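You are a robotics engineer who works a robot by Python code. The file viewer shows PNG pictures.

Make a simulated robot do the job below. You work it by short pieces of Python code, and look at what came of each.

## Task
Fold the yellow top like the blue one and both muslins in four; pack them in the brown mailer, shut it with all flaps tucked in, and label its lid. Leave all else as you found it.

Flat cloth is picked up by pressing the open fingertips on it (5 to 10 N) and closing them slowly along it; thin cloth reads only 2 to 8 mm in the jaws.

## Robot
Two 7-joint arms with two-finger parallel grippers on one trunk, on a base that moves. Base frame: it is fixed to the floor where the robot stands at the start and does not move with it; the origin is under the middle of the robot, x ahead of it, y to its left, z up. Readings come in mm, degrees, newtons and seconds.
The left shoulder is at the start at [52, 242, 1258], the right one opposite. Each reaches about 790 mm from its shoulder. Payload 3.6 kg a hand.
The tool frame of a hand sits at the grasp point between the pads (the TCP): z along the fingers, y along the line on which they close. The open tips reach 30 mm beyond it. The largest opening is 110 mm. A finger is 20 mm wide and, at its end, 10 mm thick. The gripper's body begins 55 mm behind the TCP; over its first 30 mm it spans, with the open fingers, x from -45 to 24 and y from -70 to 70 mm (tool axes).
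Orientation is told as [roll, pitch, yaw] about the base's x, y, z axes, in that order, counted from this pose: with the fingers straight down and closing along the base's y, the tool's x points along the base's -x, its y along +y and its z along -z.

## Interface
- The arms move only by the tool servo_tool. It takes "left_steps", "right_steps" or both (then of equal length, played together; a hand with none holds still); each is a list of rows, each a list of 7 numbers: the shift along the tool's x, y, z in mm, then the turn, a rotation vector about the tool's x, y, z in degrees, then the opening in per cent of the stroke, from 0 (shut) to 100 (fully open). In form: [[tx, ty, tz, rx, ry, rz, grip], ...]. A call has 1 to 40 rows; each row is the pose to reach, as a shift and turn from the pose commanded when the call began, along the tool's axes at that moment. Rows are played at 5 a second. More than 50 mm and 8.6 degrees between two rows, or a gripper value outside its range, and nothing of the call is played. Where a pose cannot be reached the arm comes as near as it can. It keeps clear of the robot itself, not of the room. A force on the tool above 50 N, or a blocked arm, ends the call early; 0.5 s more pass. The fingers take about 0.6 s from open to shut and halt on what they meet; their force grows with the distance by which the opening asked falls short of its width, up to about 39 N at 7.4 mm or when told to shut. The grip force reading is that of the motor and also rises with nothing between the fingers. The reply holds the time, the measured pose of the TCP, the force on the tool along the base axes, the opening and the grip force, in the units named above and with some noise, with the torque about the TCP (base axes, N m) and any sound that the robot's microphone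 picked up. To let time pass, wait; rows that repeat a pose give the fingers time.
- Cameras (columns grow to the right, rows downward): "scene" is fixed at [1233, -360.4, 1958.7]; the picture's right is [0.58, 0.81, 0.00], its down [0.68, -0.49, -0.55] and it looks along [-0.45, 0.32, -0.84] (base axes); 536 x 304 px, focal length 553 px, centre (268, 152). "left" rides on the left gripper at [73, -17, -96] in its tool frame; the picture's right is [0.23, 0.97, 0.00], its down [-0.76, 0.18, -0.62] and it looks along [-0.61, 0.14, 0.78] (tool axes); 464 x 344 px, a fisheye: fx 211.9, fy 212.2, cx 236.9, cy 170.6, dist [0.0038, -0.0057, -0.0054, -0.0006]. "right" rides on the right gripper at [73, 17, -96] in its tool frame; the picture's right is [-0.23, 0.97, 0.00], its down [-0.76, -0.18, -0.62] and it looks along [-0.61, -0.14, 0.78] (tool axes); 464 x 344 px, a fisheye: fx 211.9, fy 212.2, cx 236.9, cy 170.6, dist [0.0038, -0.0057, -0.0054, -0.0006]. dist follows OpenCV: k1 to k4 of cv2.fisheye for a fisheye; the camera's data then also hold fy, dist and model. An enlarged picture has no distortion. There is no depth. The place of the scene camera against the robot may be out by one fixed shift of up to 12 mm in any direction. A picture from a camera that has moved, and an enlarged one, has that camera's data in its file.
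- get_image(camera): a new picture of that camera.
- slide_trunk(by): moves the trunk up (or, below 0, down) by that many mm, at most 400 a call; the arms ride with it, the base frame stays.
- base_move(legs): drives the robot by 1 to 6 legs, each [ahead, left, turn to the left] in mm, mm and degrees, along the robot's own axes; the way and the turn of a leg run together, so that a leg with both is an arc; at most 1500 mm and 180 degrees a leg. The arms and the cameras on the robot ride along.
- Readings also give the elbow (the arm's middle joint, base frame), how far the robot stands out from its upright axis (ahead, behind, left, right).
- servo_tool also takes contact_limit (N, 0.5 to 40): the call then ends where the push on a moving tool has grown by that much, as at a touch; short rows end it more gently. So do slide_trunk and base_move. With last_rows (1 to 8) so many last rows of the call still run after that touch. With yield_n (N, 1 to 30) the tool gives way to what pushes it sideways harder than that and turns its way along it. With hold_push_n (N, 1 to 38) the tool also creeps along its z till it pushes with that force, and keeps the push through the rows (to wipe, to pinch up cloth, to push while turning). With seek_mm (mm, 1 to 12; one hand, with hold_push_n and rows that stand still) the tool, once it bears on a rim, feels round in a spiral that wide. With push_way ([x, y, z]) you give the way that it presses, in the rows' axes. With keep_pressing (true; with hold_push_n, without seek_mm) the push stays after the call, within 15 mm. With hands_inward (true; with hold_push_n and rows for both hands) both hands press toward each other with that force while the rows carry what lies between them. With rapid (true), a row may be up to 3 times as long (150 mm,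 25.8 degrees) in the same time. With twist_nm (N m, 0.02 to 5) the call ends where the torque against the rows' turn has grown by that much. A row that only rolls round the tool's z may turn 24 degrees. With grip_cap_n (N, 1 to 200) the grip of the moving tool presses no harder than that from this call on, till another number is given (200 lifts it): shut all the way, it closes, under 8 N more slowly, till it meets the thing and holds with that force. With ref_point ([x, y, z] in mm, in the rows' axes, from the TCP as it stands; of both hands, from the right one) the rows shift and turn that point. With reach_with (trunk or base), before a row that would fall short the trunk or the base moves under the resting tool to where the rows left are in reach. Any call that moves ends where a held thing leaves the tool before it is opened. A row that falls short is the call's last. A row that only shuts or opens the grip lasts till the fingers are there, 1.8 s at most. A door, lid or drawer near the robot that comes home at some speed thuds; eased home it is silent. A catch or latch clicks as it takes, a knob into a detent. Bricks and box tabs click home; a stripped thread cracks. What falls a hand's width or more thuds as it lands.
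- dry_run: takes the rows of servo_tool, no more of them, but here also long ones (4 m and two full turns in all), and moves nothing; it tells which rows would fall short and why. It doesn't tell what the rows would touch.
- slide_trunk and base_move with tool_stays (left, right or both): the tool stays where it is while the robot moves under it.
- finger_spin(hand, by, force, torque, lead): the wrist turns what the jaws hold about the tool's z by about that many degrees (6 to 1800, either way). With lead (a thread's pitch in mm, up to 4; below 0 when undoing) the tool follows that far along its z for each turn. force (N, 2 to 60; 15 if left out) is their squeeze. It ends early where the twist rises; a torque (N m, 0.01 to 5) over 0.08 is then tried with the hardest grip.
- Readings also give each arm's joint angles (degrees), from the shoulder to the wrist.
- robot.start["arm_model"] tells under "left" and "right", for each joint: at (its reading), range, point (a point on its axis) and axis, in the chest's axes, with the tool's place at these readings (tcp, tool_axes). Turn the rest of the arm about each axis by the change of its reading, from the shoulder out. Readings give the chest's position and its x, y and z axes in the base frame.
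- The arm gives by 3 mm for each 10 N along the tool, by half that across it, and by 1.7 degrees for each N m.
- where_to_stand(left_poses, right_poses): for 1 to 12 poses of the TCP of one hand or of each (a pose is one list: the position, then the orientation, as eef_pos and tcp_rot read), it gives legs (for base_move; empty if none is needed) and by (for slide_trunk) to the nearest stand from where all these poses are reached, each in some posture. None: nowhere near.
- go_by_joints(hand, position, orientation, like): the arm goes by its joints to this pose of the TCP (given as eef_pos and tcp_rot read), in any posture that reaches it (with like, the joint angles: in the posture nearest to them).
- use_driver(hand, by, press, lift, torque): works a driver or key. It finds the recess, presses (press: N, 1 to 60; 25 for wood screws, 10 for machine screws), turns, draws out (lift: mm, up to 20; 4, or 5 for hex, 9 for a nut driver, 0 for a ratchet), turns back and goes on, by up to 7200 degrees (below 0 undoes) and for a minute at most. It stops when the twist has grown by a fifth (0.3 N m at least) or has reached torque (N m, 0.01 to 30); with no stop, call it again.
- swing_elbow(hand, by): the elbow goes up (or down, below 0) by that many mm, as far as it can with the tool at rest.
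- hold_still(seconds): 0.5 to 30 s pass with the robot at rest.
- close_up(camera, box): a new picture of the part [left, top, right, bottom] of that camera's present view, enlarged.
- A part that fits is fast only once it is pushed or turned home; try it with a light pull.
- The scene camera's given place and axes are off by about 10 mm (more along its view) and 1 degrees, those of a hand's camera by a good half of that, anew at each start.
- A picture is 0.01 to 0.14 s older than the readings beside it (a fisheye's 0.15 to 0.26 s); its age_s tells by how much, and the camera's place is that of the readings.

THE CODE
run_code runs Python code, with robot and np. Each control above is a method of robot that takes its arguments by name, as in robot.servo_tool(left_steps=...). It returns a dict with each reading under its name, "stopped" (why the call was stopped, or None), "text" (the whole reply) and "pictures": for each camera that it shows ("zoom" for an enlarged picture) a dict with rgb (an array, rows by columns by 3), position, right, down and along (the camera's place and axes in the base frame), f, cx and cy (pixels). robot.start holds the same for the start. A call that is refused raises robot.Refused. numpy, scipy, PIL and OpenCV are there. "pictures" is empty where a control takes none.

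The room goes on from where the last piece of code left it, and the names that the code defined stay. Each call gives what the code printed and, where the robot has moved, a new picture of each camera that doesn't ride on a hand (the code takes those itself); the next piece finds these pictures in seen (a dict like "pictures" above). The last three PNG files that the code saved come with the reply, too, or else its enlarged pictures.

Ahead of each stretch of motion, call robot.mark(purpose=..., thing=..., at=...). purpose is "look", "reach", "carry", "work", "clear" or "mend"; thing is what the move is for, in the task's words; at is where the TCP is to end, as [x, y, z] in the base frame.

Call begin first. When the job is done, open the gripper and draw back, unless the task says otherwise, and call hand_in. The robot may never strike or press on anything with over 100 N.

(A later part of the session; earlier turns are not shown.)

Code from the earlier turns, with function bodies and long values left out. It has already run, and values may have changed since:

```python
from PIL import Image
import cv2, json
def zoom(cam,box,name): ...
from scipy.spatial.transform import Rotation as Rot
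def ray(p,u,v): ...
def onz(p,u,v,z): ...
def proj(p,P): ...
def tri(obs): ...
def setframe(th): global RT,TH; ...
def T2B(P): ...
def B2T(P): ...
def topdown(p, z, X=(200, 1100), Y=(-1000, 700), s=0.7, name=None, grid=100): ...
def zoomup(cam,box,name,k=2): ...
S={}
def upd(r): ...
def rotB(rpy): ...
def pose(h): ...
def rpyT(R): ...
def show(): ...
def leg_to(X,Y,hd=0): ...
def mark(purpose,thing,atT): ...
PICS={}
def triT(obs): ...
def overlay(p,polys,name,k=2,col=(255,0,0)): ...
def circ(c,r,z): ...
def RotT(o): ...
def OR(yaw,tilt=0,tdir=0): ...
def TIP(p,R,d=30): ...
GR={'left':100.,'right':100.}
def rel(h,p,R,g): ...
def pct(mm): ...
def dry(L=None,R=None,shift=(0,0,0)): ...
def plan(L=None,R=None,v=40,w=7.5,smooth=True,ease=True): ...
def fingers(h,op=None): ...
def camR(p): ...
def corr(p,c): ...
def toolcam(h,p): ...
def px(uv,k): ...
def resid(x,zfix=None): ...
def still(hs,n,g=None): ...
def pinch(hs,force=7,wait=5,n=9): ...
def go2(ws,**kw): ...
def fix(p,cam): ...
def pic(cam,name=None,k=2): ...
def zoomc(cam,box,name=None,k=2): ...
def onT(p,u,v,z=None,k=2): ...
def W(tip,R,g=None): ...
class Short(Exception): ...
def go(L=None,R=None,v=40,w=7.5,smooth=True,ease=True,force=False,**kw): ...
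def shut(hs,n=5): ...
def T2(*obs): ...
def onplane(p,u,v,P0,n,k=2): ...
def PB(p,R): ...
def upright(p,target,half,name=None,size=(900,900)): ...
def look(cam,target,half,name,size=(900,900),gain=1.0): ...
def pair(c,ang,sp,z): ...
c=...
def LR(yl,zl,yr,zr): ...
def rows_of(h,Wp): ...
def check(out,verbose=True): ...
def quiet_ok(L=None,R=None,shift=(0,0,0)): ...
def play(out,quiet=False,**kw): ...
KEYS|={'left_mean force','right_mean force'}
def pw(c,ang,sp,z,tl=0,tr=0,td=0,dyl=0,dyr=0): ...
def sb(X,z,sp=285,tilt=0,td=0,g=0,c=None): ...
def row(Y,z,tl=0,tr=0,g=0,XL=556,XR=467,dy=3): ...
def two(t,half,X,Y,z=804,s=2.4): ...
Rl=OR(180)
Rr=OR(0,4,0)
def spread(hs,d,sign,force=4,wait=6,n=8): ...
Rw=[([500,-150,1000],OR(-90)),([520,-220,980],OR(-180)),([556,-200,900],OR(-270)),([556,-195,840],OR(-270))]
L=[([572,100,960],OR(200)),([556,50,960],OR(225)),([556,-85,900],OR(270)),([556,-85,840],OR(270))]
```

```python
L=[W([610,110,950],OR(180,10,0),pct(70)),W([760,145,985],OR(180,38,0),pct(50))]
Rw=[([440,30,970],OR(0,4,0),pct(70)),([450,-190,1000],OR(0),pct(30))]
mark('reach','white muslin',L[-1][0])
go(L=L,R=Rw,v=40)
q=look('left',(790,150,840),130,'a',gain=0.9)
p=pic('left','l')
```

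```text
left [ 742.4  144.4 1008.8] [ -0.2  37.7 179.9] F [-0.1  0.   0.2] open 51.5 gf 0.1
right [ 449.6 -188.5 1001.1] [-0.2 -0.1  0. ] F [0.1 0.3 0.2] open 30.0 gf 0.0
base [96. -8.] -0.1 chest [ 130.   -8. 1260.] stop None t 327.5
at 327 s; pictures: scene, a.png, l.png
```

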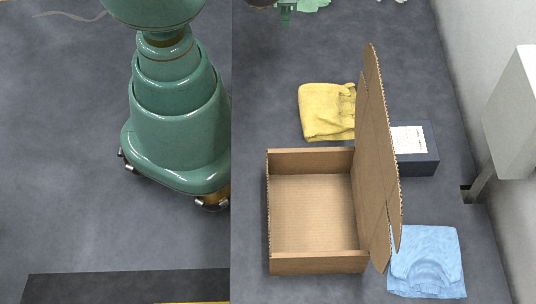

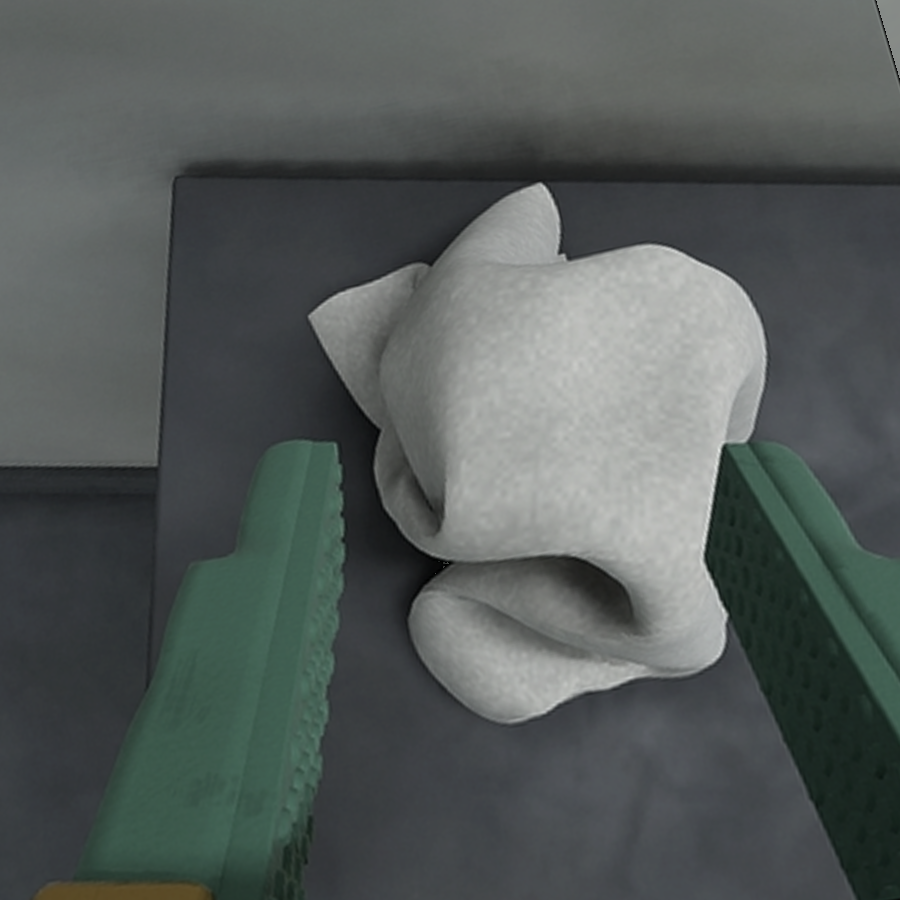

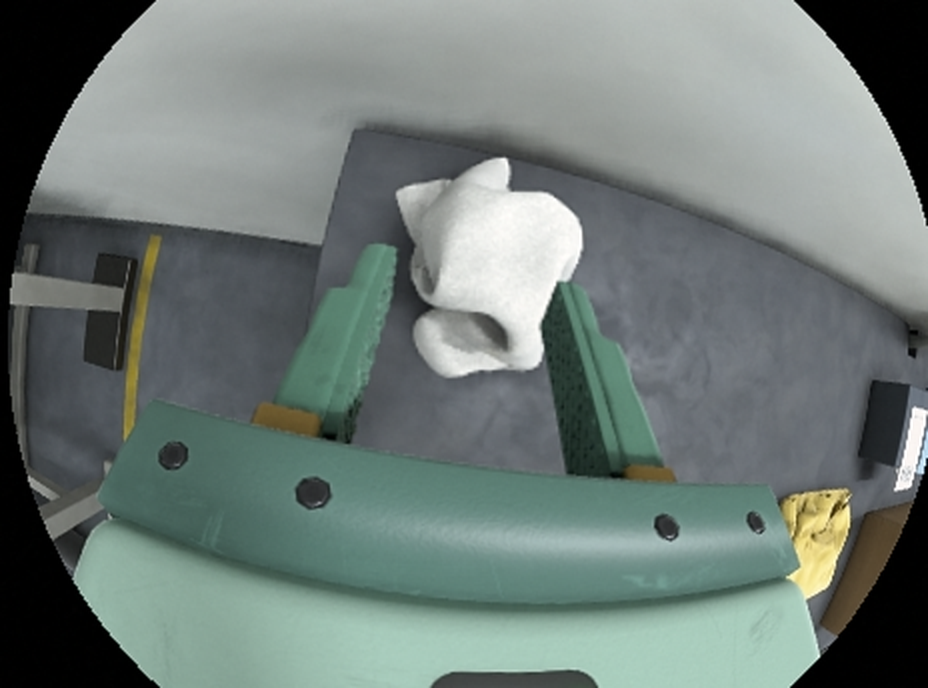

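```python
A1=PICS['a']
for z in(803,815,830): print(z,[onT(A1,u,v,z,1) for u,v in((310,317),(425,265),(380,428),(540,184),(176,179))])
q=look('left',(845,180,810),55,'b',gain=1.0)
for tl in(35,40,45,50,55):
    for tip in([842,184,803],):
        R_=OR(180,tl,0)
        ok=check(plan(L=[W([tip[0]-30,tip[1],900],R_),W(tip,R_)]),False); print(tl,ok,check.text[:260])
```

```text
803 [array([840.5, 195.3, 803. ]), array([859. , 157.1, 803. ]), array([803.1, 171.6, 803. ]), array([888.5, 117.8, 803. ]), array([888.4, 241.6, 803. ])]
815 [array([836.9, 194. , 815. ]), array([854.7, 157.2, 815. ]), array([800.9, 171.2, 815. ]), array([883.1, 119.4, 815. ]), array([883. , 238.5, 815. ])]
830 [array([832.4, 192.3, 830. ]), array([849.3, 157.4, 830. ]), array([798.2, 170.6, 830. ]), array([876.3, 121.4, 830. ]), array([876.2, 234.6, 830. ])]
35 False left hand would fall short: row 6, 7 (row 6: the arm is stretched; short by 25.0 mm and 0.0 degrees; the last pose is in reach with the trunk moved by -150.0 mm; with reach_with the robot looks for a place from which the rows are in reach)
40 False left hand would fall short: row 6, 7 (row 6: the arm is stretched; short by 12.0 mm and 0.0 degrees; the last pose is in reach with the trunk moved by -100.0 mm; with reach_with the robot looks for a place from which the rows are in reach)
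45 False left hand would fall short: row 7 (row 7: the arm is stretched; short by 19.0 mm and 0.0 degrees; the last pose is in reach with the trunk moved by -100.0 mm; with reach_with the robot looks for a place from which the rows are in reach)
50 False left hand would fall short: row 7 (row 7: the arm is stretched; short by 13.0 mm and 0.0 degrees; the last pose is in reach with the trunk moved by -100.0 mm; with reach_with the robot looks for a place from which the rows are in reach)
55 False left hand would fall short: row 4, 5, 7 (row 4: joint 3, 5 at its end (1 is at the shoulder); short by 12.0 mm and 2.0 degrees; the last pose is in reach with the trunk moved by -100.0 mm; with reach_with the robot looks for a place from which the rows are in
at 327 s; pictures: scene, b.png
```

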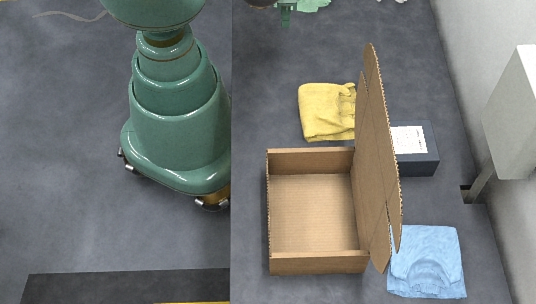

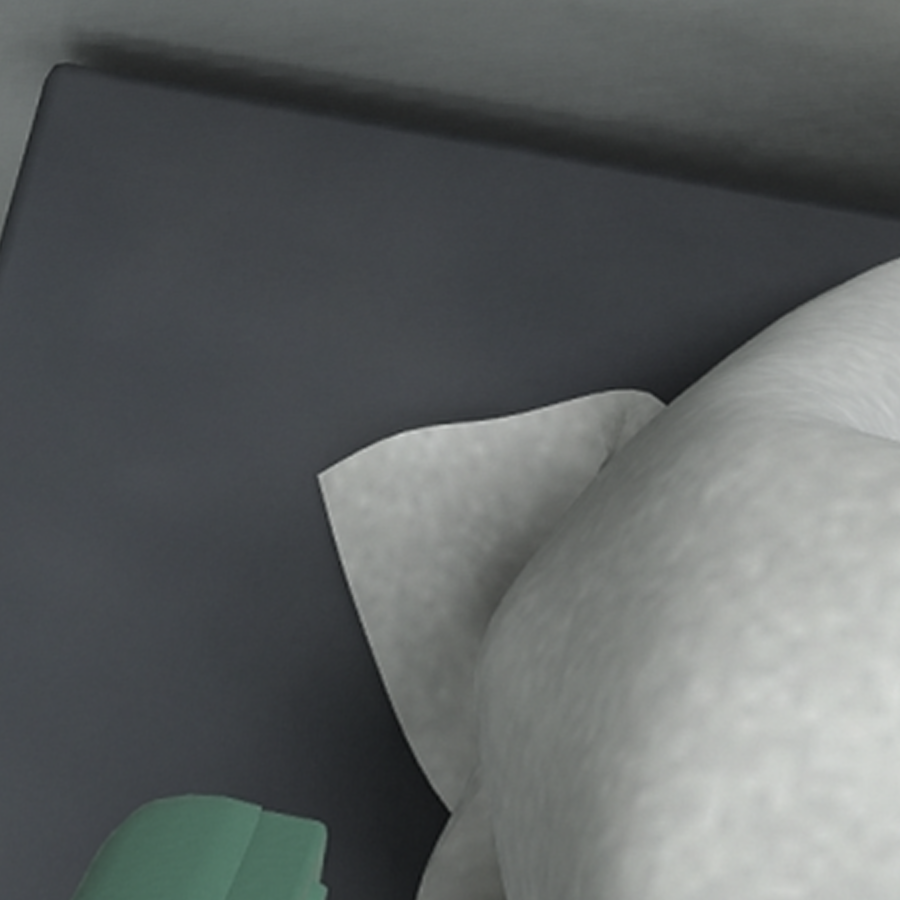

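```python
ps=pic('scene')
im=topdown(ps,80,X=(-300,500),Y=(-500,300),s=1.1,name='a',grid=50)
for bx,by in((138,-60),(138,-100),(145,-100),(120,-60)):
    sh=(bx-96,by+8,0)
    for tl,td in((42,0),(42,-15),(45,-25)):
        R_=OR(180+td,tl,td)
        print(bx,by,tl,td,quiet_ok(L=[W([790+sh[0]*0,190,930],R_),W([838,184,803],R_)],shift=sh))
```

```text
138 -60 42 0 ok
138 -60 42 -15 ok
138 -60 45 -25 ok
138 -100 42 0 ok
138 -100 42 -15 ok
138 -100 45 -25 ok
145 -100 42 0 ok
145 -100 42 -15 ok
145 -100 45 -25 ok
120 -60 42 0 ok
120 -60 42 -15 ok
120 -60 45 -25 left hand would fall short: (row 8: the arm is stretched; short by 4.0 mm and 0.0 degrees of 8
at 327 s; pictures: scene, a.png
```

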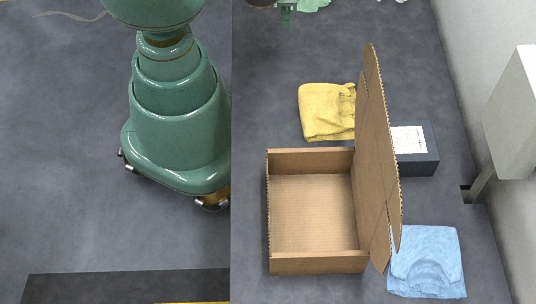

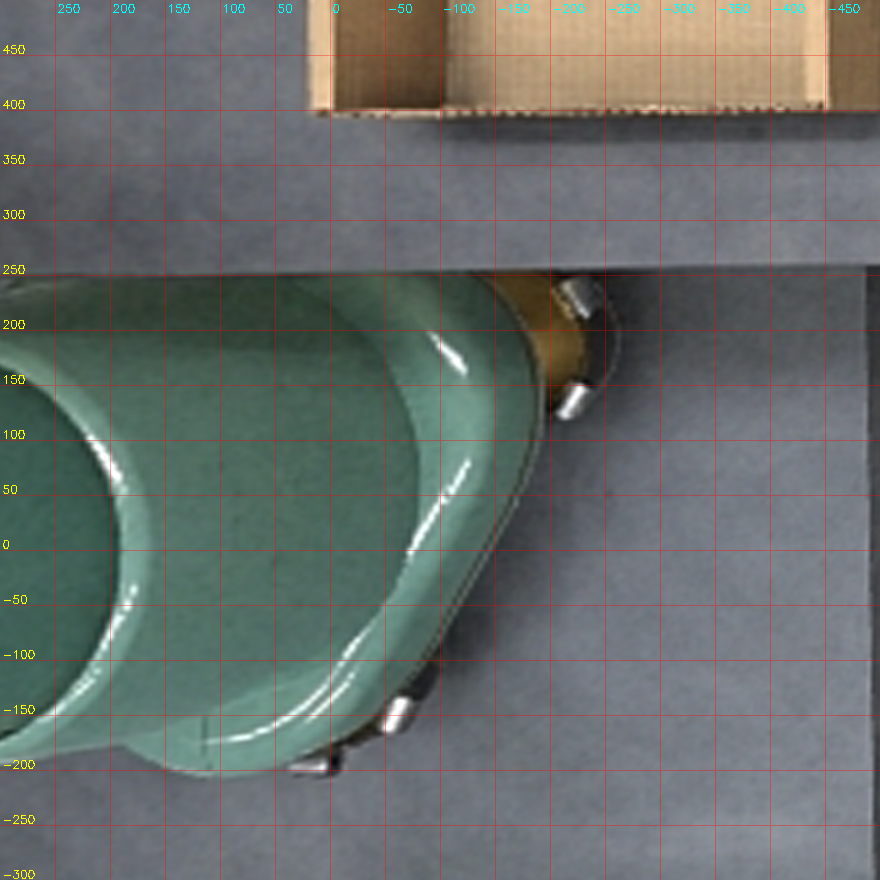

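```python
Rg=OR(160,42,-20)
mark('reach','white muslin',TIP([838,184,803],Rg))
upd(robot.base_move(legs=[leg_to(138,-100)])); show()
go(L=[W([800,150,960],OR(170,40,-10),pct(30)),W([812,192,885],Rg,pct(26))],v=[40,25])
q=look('left',(838,180,810),70,'a',gain=1.0)
im=topdown(q,803,X=(770,900),Y=(120,250),s=6,name='b',grid=20)
```

```text
left [ 784.5   53.3 1008.2] [ -0.2  37.8 180. ] F [ 0.5 -0.2  0. ] open 51.5 gf 0.1
right [ 492.2 -280.7 1000.8] [-0.3  0.   0.1] F [-0.3 -0.2 -0.4] open 30.0 gf 0.0
base [ 137. -102.] 0.0 chest [ 173. -100. 1260.] stop None t 329.0
left [792.2 200.5 907.8] [  0.   42.  160.2] F [ 0.4 -0.1  0.1] open 26.6 gf 0.1
right [ 491.3 -279.4 1001.6] [-0.3 -0.1  0.1] F [-0.3  0.1  0.2] open 30.0 gf 0.1
base [ 137. -102.] 0.1 chest [ 172.  -98. 1260.] stop None t 331.1
at 331 s; pictures: scene, a.png, b.png
```

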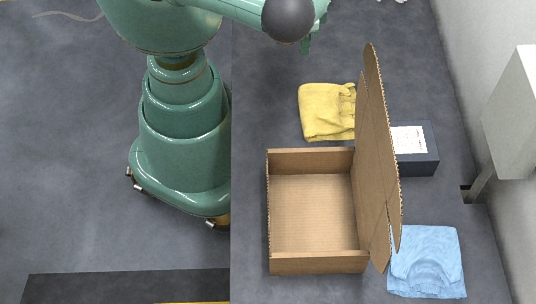

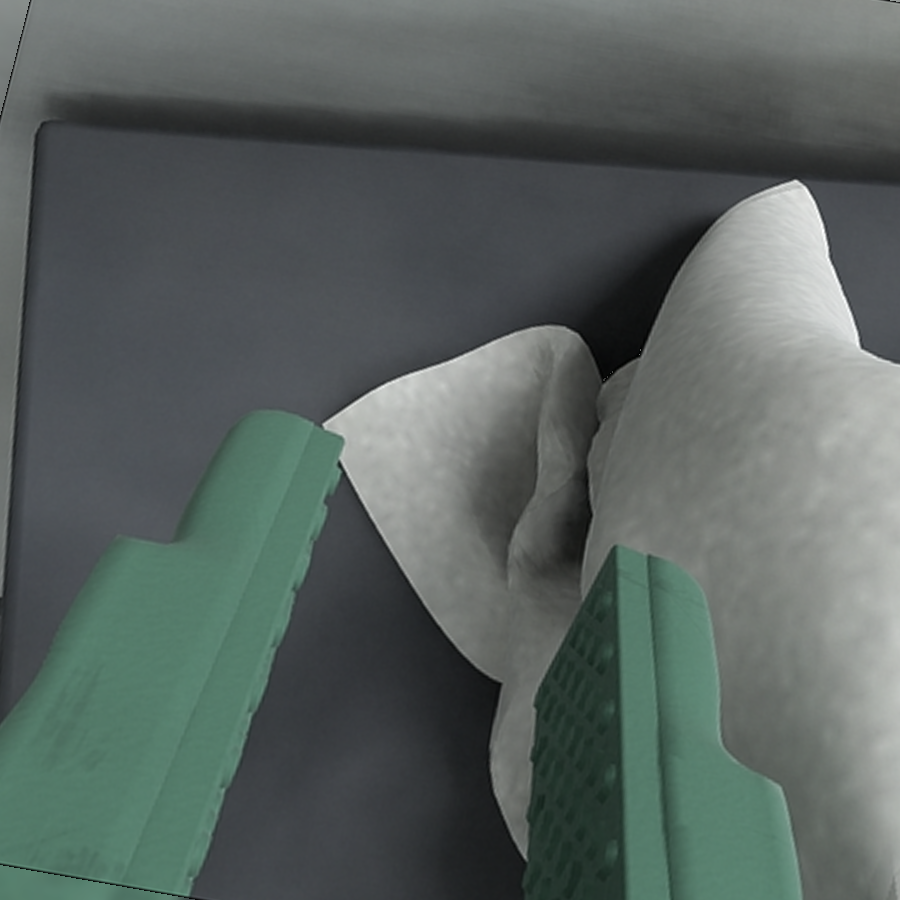

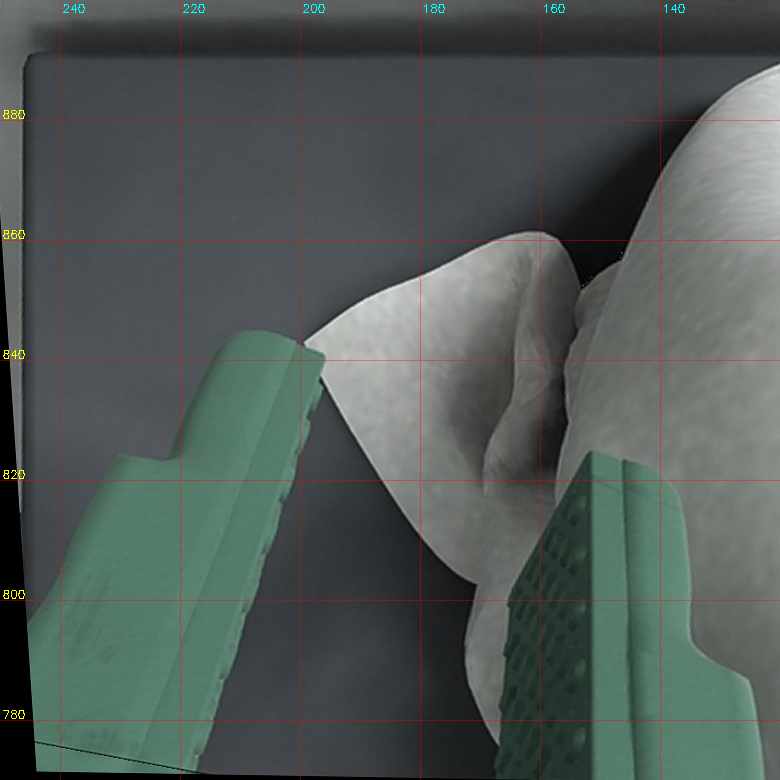

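```python
go(L=[W([838,186,840],Rg,pct(21)),W([844.6,181.5,814],Rg,pct(21))],v=[20,10])
q=look('left',(838,182,805),50,'a',gain=1.0)
p0,R0_=pose('left')
tipc=p0+RotT(R0_)[:,2]*30; low=tipc-RotT(R0_)[:,0]*10
print(tipc,low)
im=topdown(q,801,X=(790,890),Y=(130,230),s=8,grid=20)
im=np.ascontiguousarray(im)
for s_ in(1,-1):
    a=low+s_*RotT(R0_)[:,1]*10.5; b=low+s_*RotT(R0_)[:,1]*20.5
    f_=lambda P:(int((230-P[1])*8),int((890-P[0])*8))
    cv2.line(im,f_(a),f_(b),(0,0,255),2)
Image.fromarray(im).save('b.png')
```

```text
left [825.8 187.8 836. ] [ -0.2  41.9 159.6] F [ 0.5 -0.2  0.1] open 20.4 gf 0.1
right [ 491.5 -279.6 1001.4] [-0.3 -0.1  0.1] F [-0.3  0.3  0.3] open 30.0 gf 0.0
base [ 137. -102.] 0.1 chest [ 172.  -99. 1260.] stop None t 333.0
[844.59182573 180.88487708 813.67078965] [837.61552766 183.47933907 806.9924641 ]
at 333 s; pictures: scene, a.png, b.png
```

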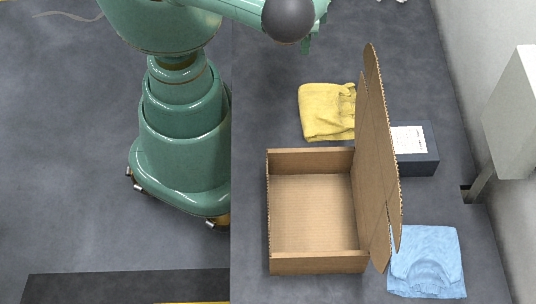

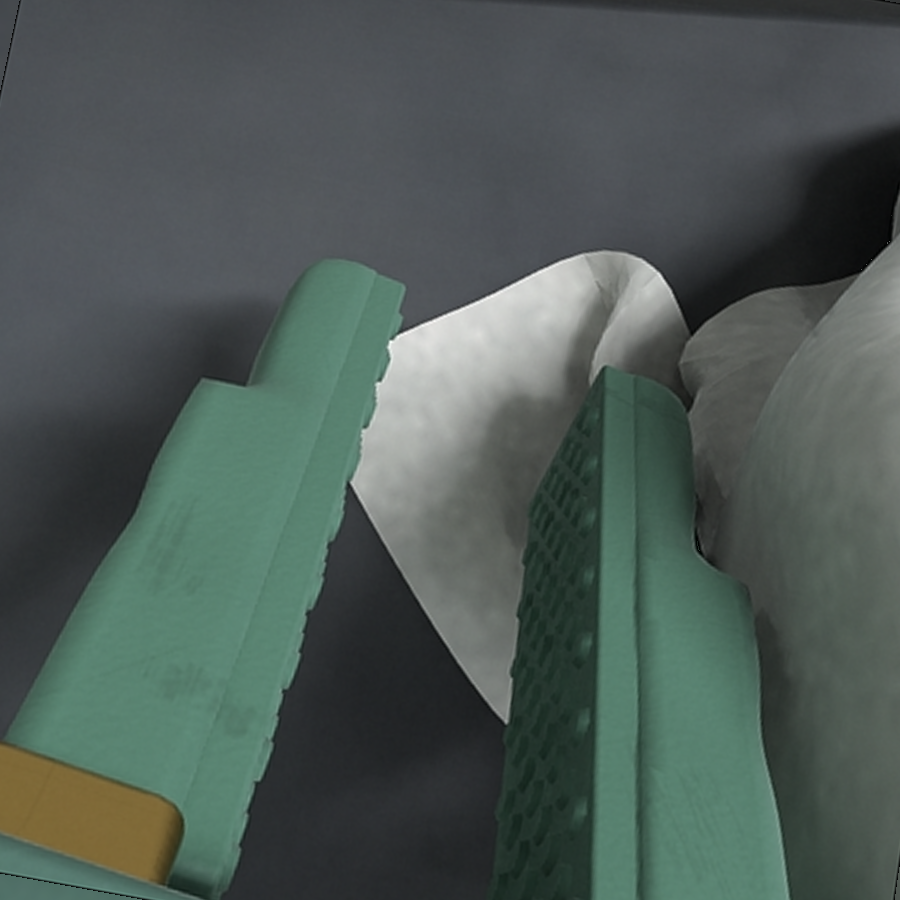

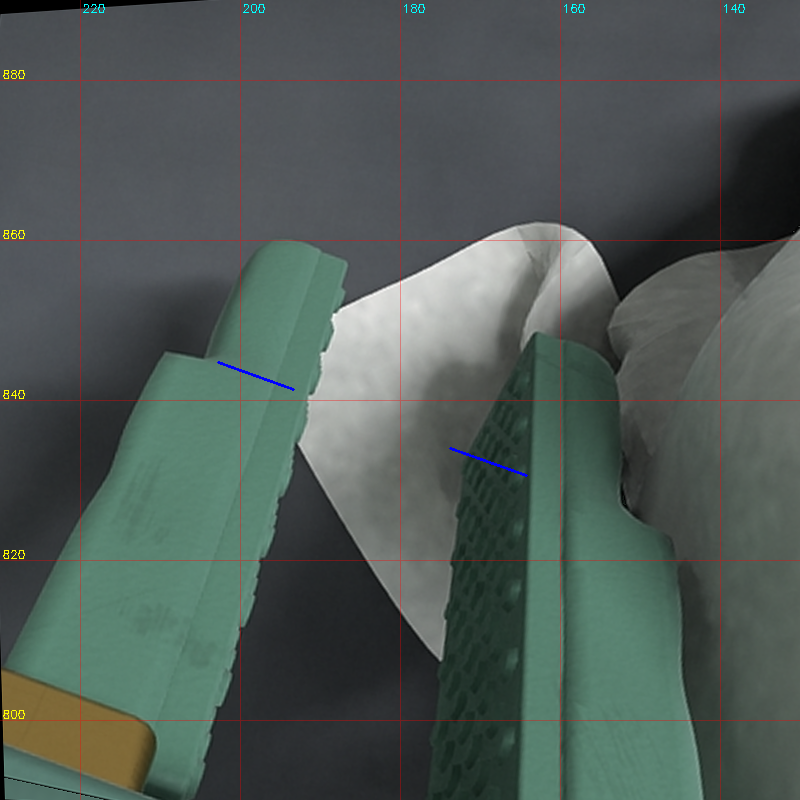

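```python
def pinchw(h,force=7,wait=6,n=4):
    g0=GR[h]; gs=[g0]*wait+list(np.linspace(g0,0,n+1)[1:])+[0]
    way=RotT(pose(h)[1]).T@np.array([0,0,-1.])
    r=upd(robot.servo_tool(**{h+'_steps':[[0,0,0,0,0,0,float(g)] for g in gs]},hold_push_n=force,push_way=[float(x) for x in way]))
    GR[h]=0.
    extra=[l for l in r['text'].split('\n') if not l.split(':')[0] in KEYS]
    if extra: print('!!',extra)
    show(); return r
pinchw('left')
mark('carry','white muslin',TIP([838,186,845],Rg))
go(L=[W([838,186,845],Rg,0)],v=15)
q=look('left',(835,182,835),60,'a',gain=1.0)
```

```text
left [826.  187.3 824.8] [  0.3  42.3 159.7] F [-0.2 -1.2  6.7] open 0.0 gf 30.2
right [ 491.2 -280.  1001.1] [-0.3 -0.1  0.1] F [-0.5 -0.1  0.4] open 30.0 gf 0.0
base [ 137. -102.] 0.1 chest [ 171.  -99. 1260.] stop None t 335.4
left [818.6 193.1 864.6] [ -0.5  41.9 159.8] F [ 0.4 -0.4 -0.1] open 0.0 gf 29.6
right [ 491.6 -279.5 1001.3] [-0.3 -0.1  0.1] F [-0.  -0.1  0.1] open 30.0 gf 0.1
base [ 137. -102.] 0.1 chest [ 172.  -99. 1260.] stop None t 337.4
at 338 s; pictures: scene, a.png
```

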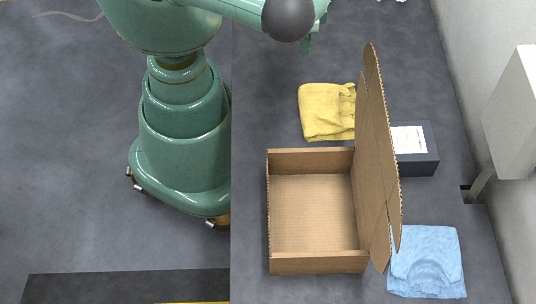

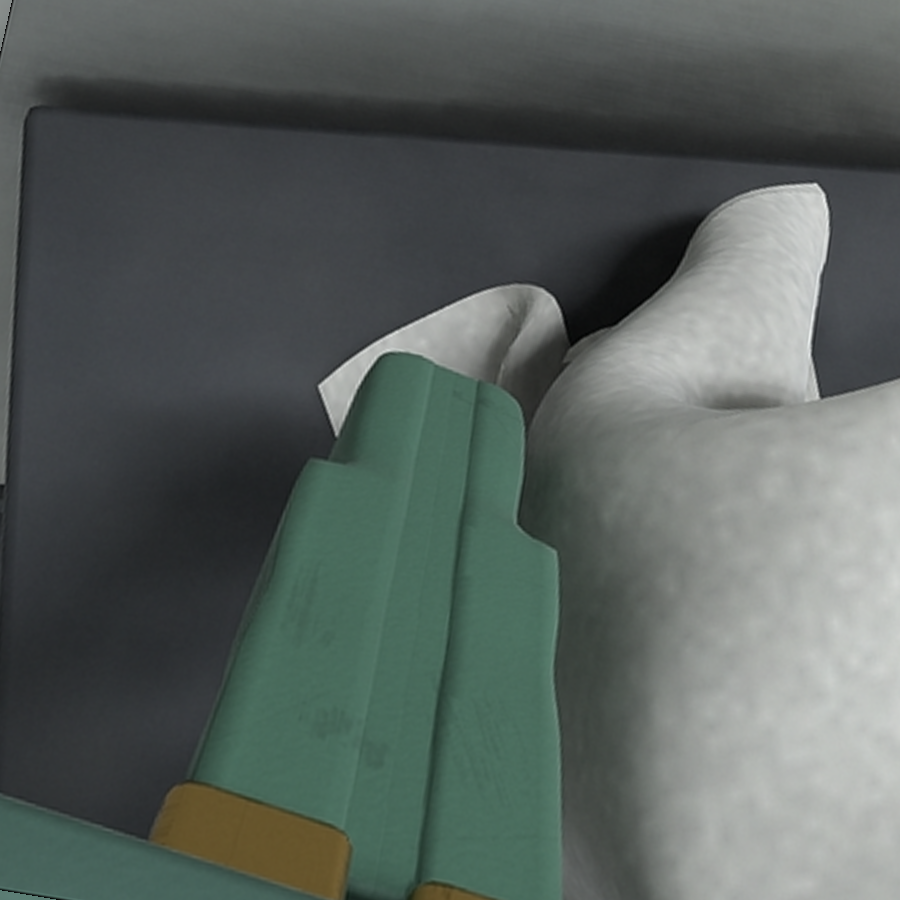

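```python
mark('mend','white muslin: pinch the corner again',TIP([843,183,815],Rg))
go(L=[W([840,186,838],Rg,pct(34))],v=6)
def plan_view(h,t,half,z=801,s=8,op=None,name='b'):
    q=look(h,t,half,'a',gain=1.0)
    X=(t[0]-50,t[0]+50); Y=(t[1]-50,t[1]+50)
    im=np.ascontiguousarray(topdown(q,z,X=X,Y=Y,s=s,grid=20))
    p0,R0_=pose(h); M=RotT(R0_); tipc=p0+M[:,2]*30
    low=tipc-M[:,0]*10*np.sign(M[2,0]) if abs(M[2,0])>0.1 else tipc
    op=GR[h]*1.1 if op is None else op
    f_=lambda P:(int((Y[1]-P[1])*s),int((X[1]-P[0])*s))
    for s_ in(1,-1): cv2.line(im,f_(low+s_*M[:,1]*op/2),f_(low+s_*M[:,1]*(op/2+10)),(0,0,255),2)
    Image.fromarray(im).save(name+'.png'); print('tip',tipc.round(1),'low',low.round(1))
plan_view('left',(840,180,805),60)
```

```text
left [821.5 192.6 860.6] [  0.2  42.  160.2] F [ 0.3 -0.2  0.2] open 33.9 gf 0.0
right [ 491.6 -279.4 1001.3] [-0.3 -0.1  0.1] F [-0.3 -0.2  0.3] open 30.0 gf 0.1
base [ 137. -102.] 0.1 chest [ 172.  -99. 1260.] stop None t 338.4
tip [840.4 185.7 838.3] low [833.4 188.2 831.6]
at 338 s; pictures: scene, a.png, b.png
```

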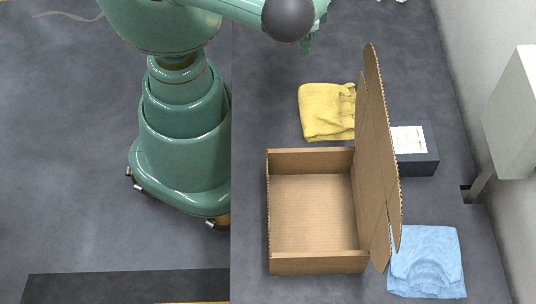

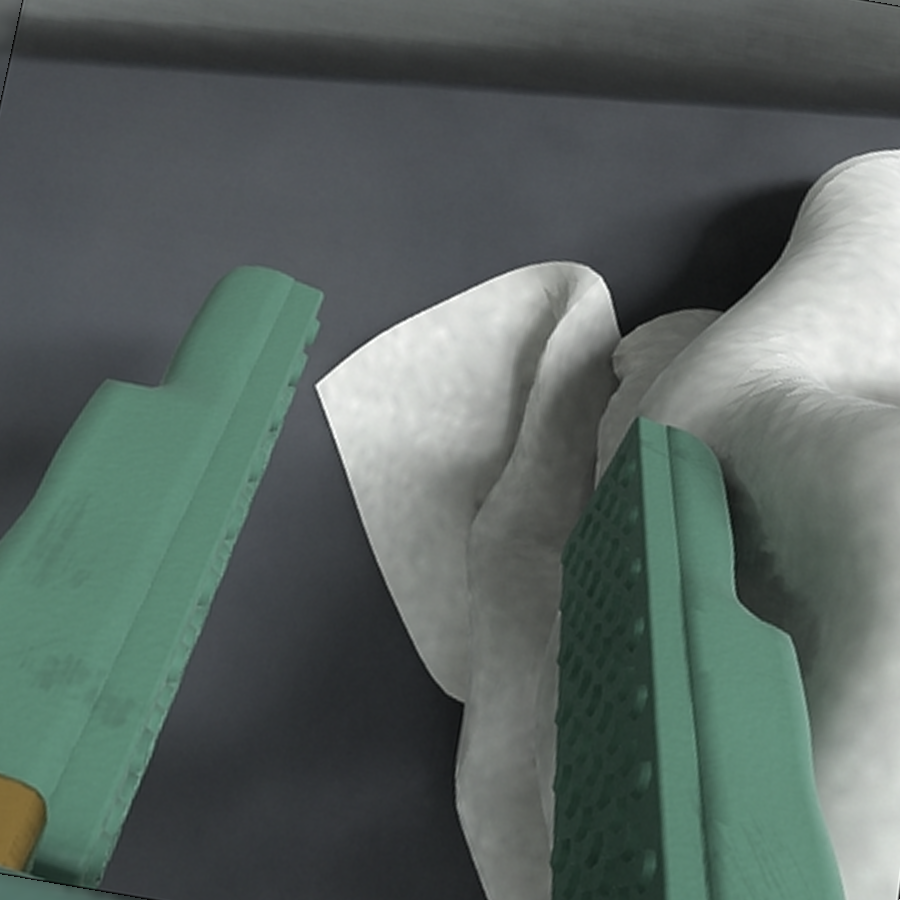

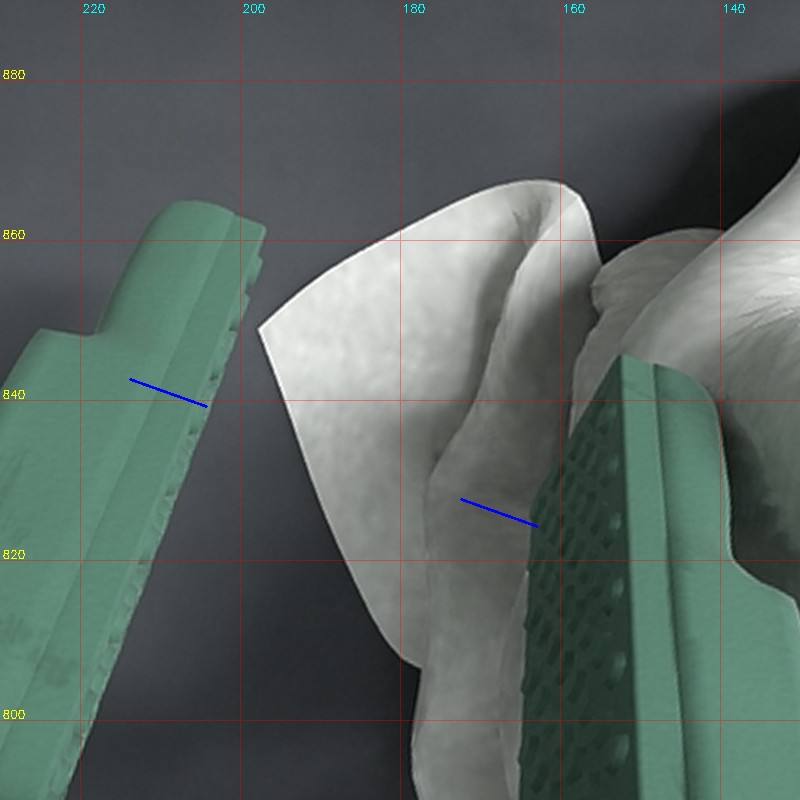

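```python
go(L=[W([845,176,822],Rg,pct(30)),W([847.5,172.5,812],Rg,pct(30))],v=8)
pinchw('left',force=8,wait=6,n=5)
mark('carry','white muslin',TIP([838,186,850],Rg))
go(L=[W([838,186,850],Rg,0)],v=15)
q=look('left',(835,182,835),70,'a',gain=1.0)
```

```text
left [828.2 179.7 834.1] [  0.4  42.  160.4] F [ 0.3 -0.1  1. ] open 31.1 gf 0.1
right [ 491.6 -279.5 1001.3] [-0.3 -0.1  0.1] F [-0.2 -0.2  0.1] open 30.0 gf 0.0
base [ 137. -102.] 0.1 chest [ 172.  -99. 1260.] stop None t 339.7
left [829.5 178.6 826.1] [ -0.2  42.2 160.1] F [-1.2 -0.7  8.4] open 0.0 gf 30.9
right [ 490.7 -279.9 1001.4] [-0.3 -0.1  0.1] F [-0.1 -0.2  0. ] open 30.0 gf 0.0
base [ 137. -102.] 0.1 chest [ 171.  -99. 1260.] stop None t 343.3
left [818.6 194.4 869.1] [  0.2  41.6 160. ] F [-0.1 -0.2  0. ] open 0.0 gf 30.3
right [ 491.5 -279.4 1001.1] [-0.3 -0.1  0.1] F [ 0.1 -0.3  0.6] open 30.0 gf 0.1
base [ 137. -102.] 0.1 chest [ 172.  -99. 1260.] stop None t 344.9
at 345 s; pictures: scene, a.png
```

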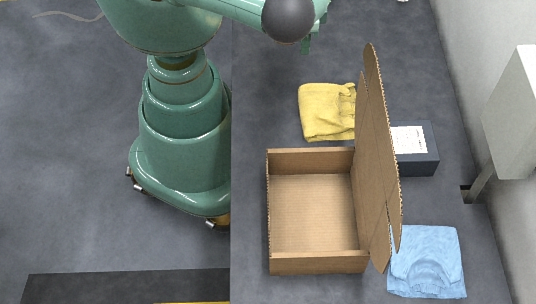

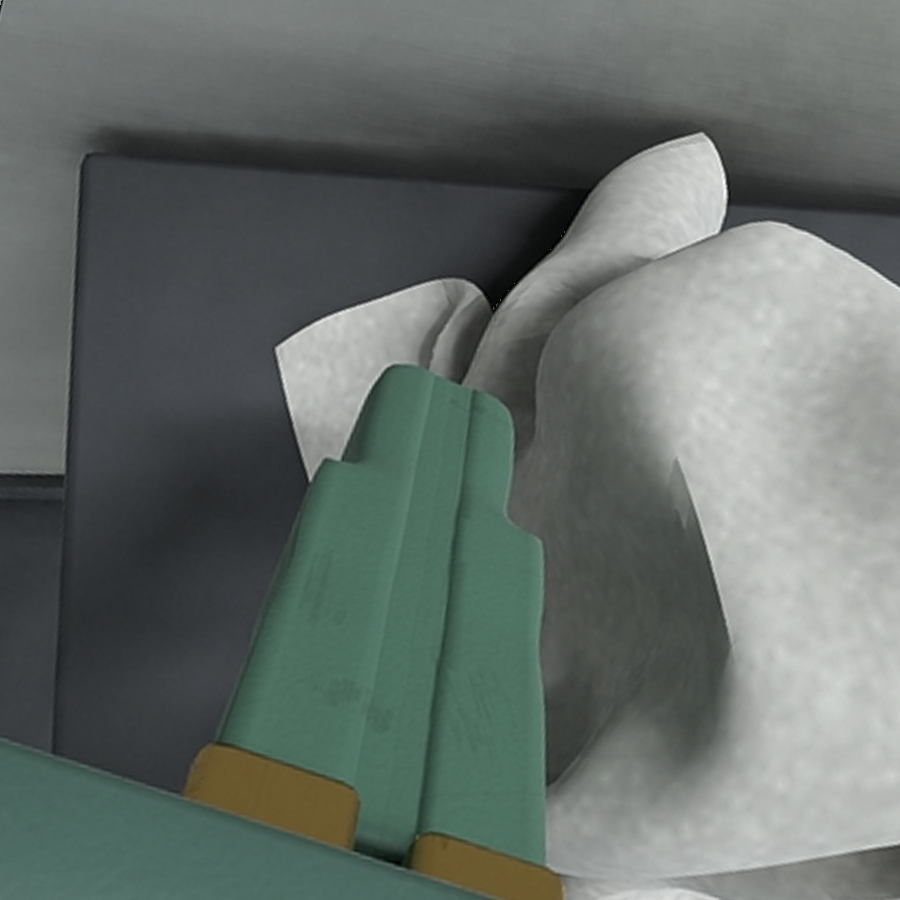

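```python
mark('mend','white muslin: pinch the corner again',TIP([850,192,815],Rg))
go(L=[W([842,196,838],Rg,pct(30))],v=6)
plan_view('left',(842,185,805),60)
```

```text
left [823.9 202.4 860.7] [  0.3  42.  160. ] F [ 0.3 -0.1  0.1] open 30.0 gf 0.1
right [ 491.4 -279.4 1001.2] [-0.3 -0.1  0.1] F [ 0.2 -0.2  0.3] open 30.0 gf 0.1
base [ 137. -102.] 0.1 chest [ 172.  -99. 1260.] stop None t 346.0
tip [842.7 195.4 838.4] low [835.7 197.9 831.7]
at 346 s; pictures: scene, a.png, b.png
```

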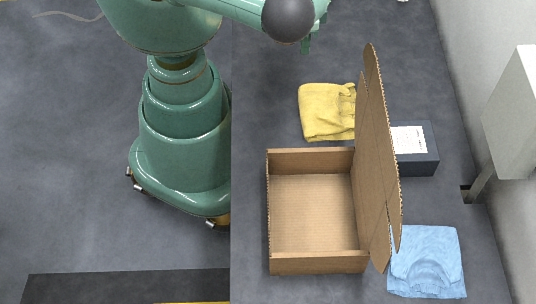

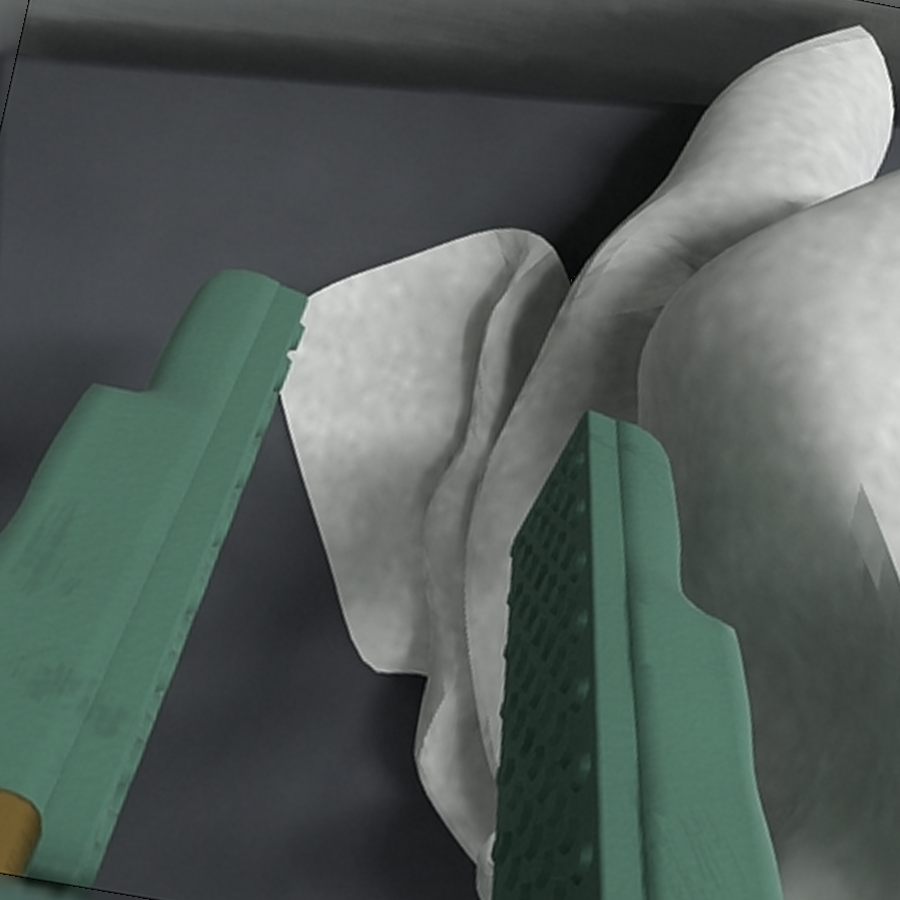

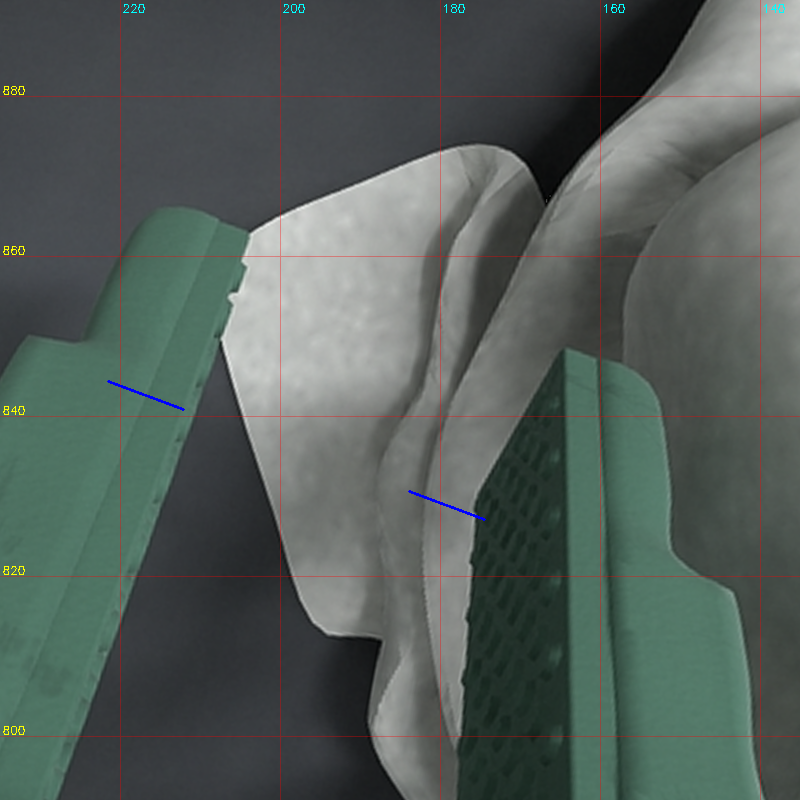

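```python
def rolled(R_,deg,comp):
    a=np.array([np.cos(np.radians(comp)),np.sin(np.radians(comp)),0]); return Rot.from_rotvec(a*np.radians(deg)).as_matrix()@RotT(R_)
def momT(h):
    m=np.array(S[h+'_moment']); return B2T(m)-B2T([0,0,0])
def forT(h):
    m=np.array(S[h+'_force']); return B2T(m)-B2T([0,0,0])
Rg2=rolled(Rg,-3,-20)
go(L=[W([853,184,820],Rg2,pct(32)),W([856,181.5,811],Rg2,pct(32))],v=8)
m0=momT('left'); f0=forT('left')
way=RotT(pose('left')[1]).T@np.array([0,0,-1.])
r=upd(robot.servo_tool(left_steps=still(['left'],7)['left_steps'],hold_push_n=9,push_way=[float(x) for x in way],keep_pressing=True)); show()
a=np.array([np.cos(np.radians(-20)),np.sin(np.radians(-20)),0])
m1=momT('left'); f1=forT('left'); print(m0,m1,f0,f1)
c=np.array([-a[1],a[0],0]); df=f1-f0
print('offset of the bearing point toward the outer finger, mm', ((m1-m0)@a - 0.029*(df@c))/df[2]*1000)
```

```text
DRY: left hand would fall short: row 6 (row 6: the arm is stretched; short by 6.0 mm and 0.0 degrees; the last pose is in reach with the trunk moved by -100.0 mm; with reach_with the robot looks for a place from which the rows are in reach) (of 6 rows)
Traceback (most recent call last):
  File "code140", line 8, in <module>
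    go(L=[W([853,184,820],Rg2,pct(32)),W([856,181.5,811],Rg2,pct(32))],v=8)
    ~~^^^^^^^^^^^^^^^^^^^^^^^^^^^^^^^^^^^^^^^^^^^^^^^^^^^^^^^^^^^^^^^^^^^^^
  File "code31", line 12, in go
    if not force and not check(out): raise Short()
                                     ^^^^^^^^^^^^^
Short
at 346 s; pictures: scene
```

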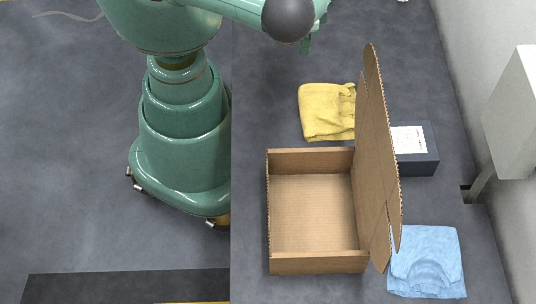

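```python
go(L=[W([843,182,820],Rg2,pct(32)),W([845,179,811],Rg2,pct(32))],v=8)
m0=momT('left'); f0=forT('left')
way=RotT(pose('left')[1]).T@np.array([0,0,-1.])
r=upd(robot.servo_tool(left_steps=still(['left'],7)['left_steps'],hold_push_n=9,push_way=[float(x) for x in way],keep_pressing=True)); show()
a=np.array([np.cos(np.radians(-20)),np.sin(np.radians(-20)),0])
m1=momT('left'); f1=forT('left'); print(m0,m1,f0,f1)
c=np.array([-a[1],a[0],0]); df=f1-f0
print('offset of the bearing point toward the outer finger, mm', ((m1-m0)@a - 0.029*(df@c))/df[2]*1000)
plan_view('left',(842,185,805),60)
```

```text
left [825.9 186.9 833.1] [  3.8  42.2 162.7] F [0.2 0.  0.5] open 30.0 gf 0.0
right [ 491.5 -279.4 1001.2] [-0.3 -0.1  0.1] F [-0.1 -0.2  0.5] open 30.0 gf 0.1
base [ 137. -102.] 0.1 chest [ 172.  -99. 1260.] stop None t 347.4
left [826.9 185.9 825.6] [  4.   42.4 162.8] F [-1.4 -0.8  8.9] open 30.0 gf 0.4
right [ 490.5 -279.9 1001.6] [-0.3 -0.1  0.1] F [-0.3  0.4  0.1] open 30.0 gf 0.0
base [ 137. -102.] 0.1 chest [ 171.  -99. 1260.] stop None t 349.7
[-0.02256275  0.06921649  0.        ] [-0.19435227  0.03777825 -0.01      ] [0.2217268  0.02893482 0.5       ] [-1.38237941 -0.81180489  8.9       ]
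offset of the bearing point toward the outer finger, mm -13.316106824995966
tip [845.6 177.9 803.5] low [838.5 180.1 796.8]
at 350 s; pictures: scene, a.png, b.png
```

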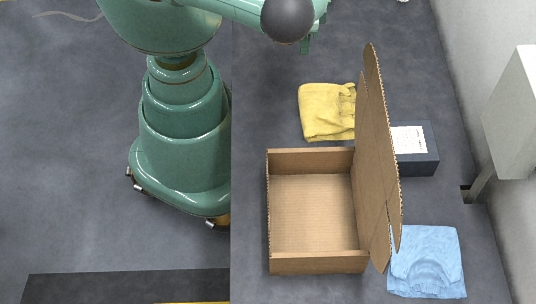

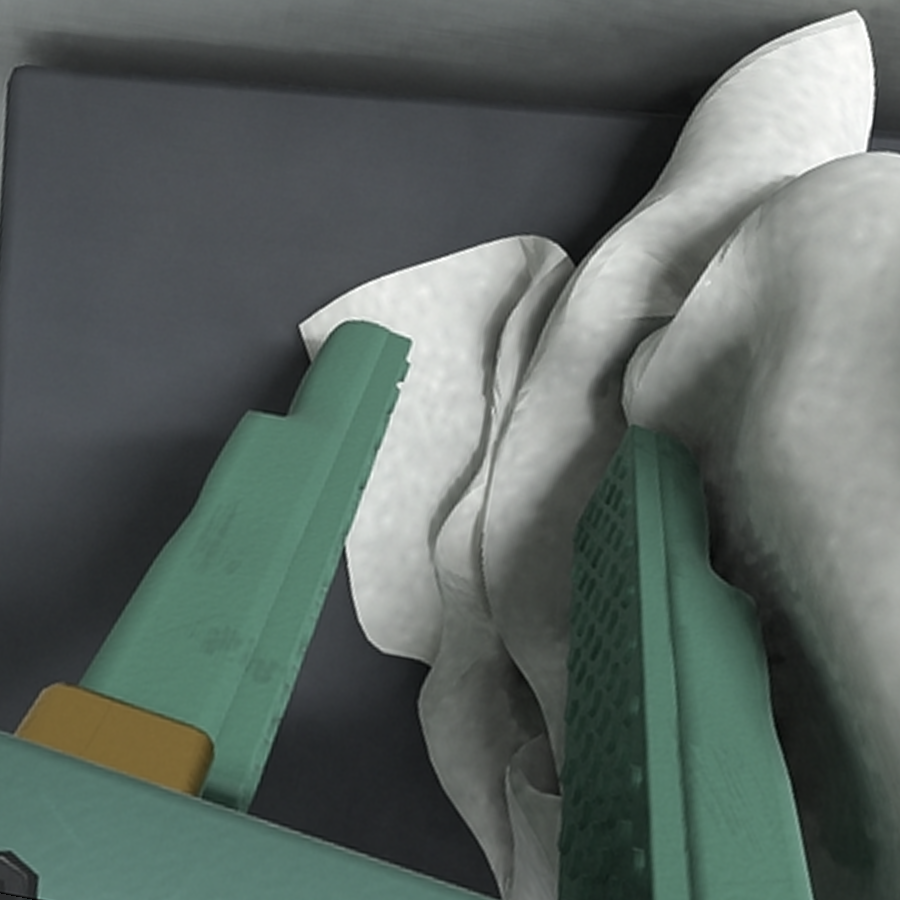

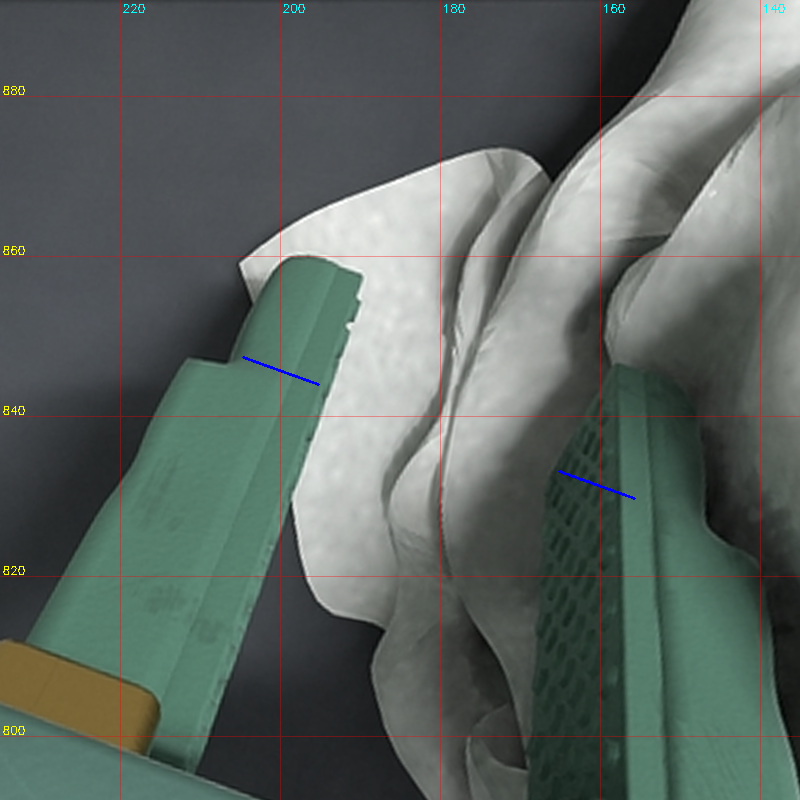

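```python
M=RotT(pose('left')[1]); rv=M.T@a*(-2.0)
way=M.T@np.array([0,0,-1.])
rows=[[0,0,0,*(rv*k),float(GR['left'])] for k in(0.5,1,1,1)]
r=upd(robot.servo_tool(left_steps=[[float(x) for x in r_] for r_ in rows],hold_push_n=9,push_way=[float(x) for x in way],keep_pressing=True,ref_point=[-10,0,30])); show()
m1=momT('left'); f1=forT('left'); df=f1-f0
off=((m1-m0)@a - 0.029*(df@c))/df[2]*1000; print('offset',off)
```

```text
left [826.6 186.  825.6] [  4.7  42.2 163.3] F [0.4 0.1 9.3] open 30.0 gf 0.5
right [ 490.8 -280.  1001.5] [-0.3 -0.1  0.1] F [0.1 0.3 0.4] open 30.0 gf 0.0
base [ 137. -102.] 0.1 chest [ 171. -100. 1260.] stop None t 350.5
offset -6.932630321070946
at 351 s; pictures: scene
```

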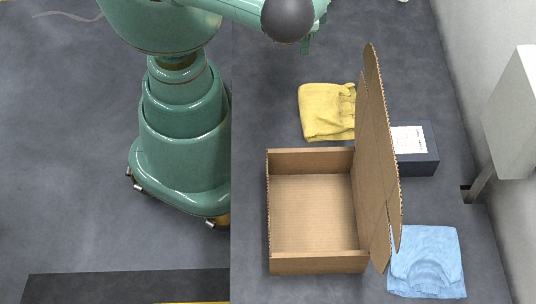

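```python
pinchw('left',force=9,wait=0,n=5)
mark('carry','white muslin',TIP([835,186,850],Rg))
go(L=[W([835,186,850],Rg,0)],v=15)
q=look('left',(835,182,835),70,'a',gain=1.0)
```

```text
left [826.2 187.  826.5] [  4.7  42.2 163.6] F [-0.7  0.5  8.5] open 2.0 gf 33.6
right [ 490.9 -279.6 1001.4] [-0.3 -0.1  0.1] F [0.  0.1 0.2] open 30.0 gf 0.1
base [ 137. -102.] 0.1 chest [ 171.  -99. 1259.] stop None t 353.0
left [815.  192.9 869.4] [  0.4  41.6 160.3] F [ 0.4 -0.2 -0.1] open 2.0 gf 33.1
right [ 491.6 -279.4 1001.2] [-0.3 -0.1  0.1] F [-0.4  0.4  0.3] open 30.0 gf 0.1
base [ 137. -102.] 0.1 chest [ 172.  -99. 1260.] stop None t 354.5
at 355 s; pictures: scene, a.png
```

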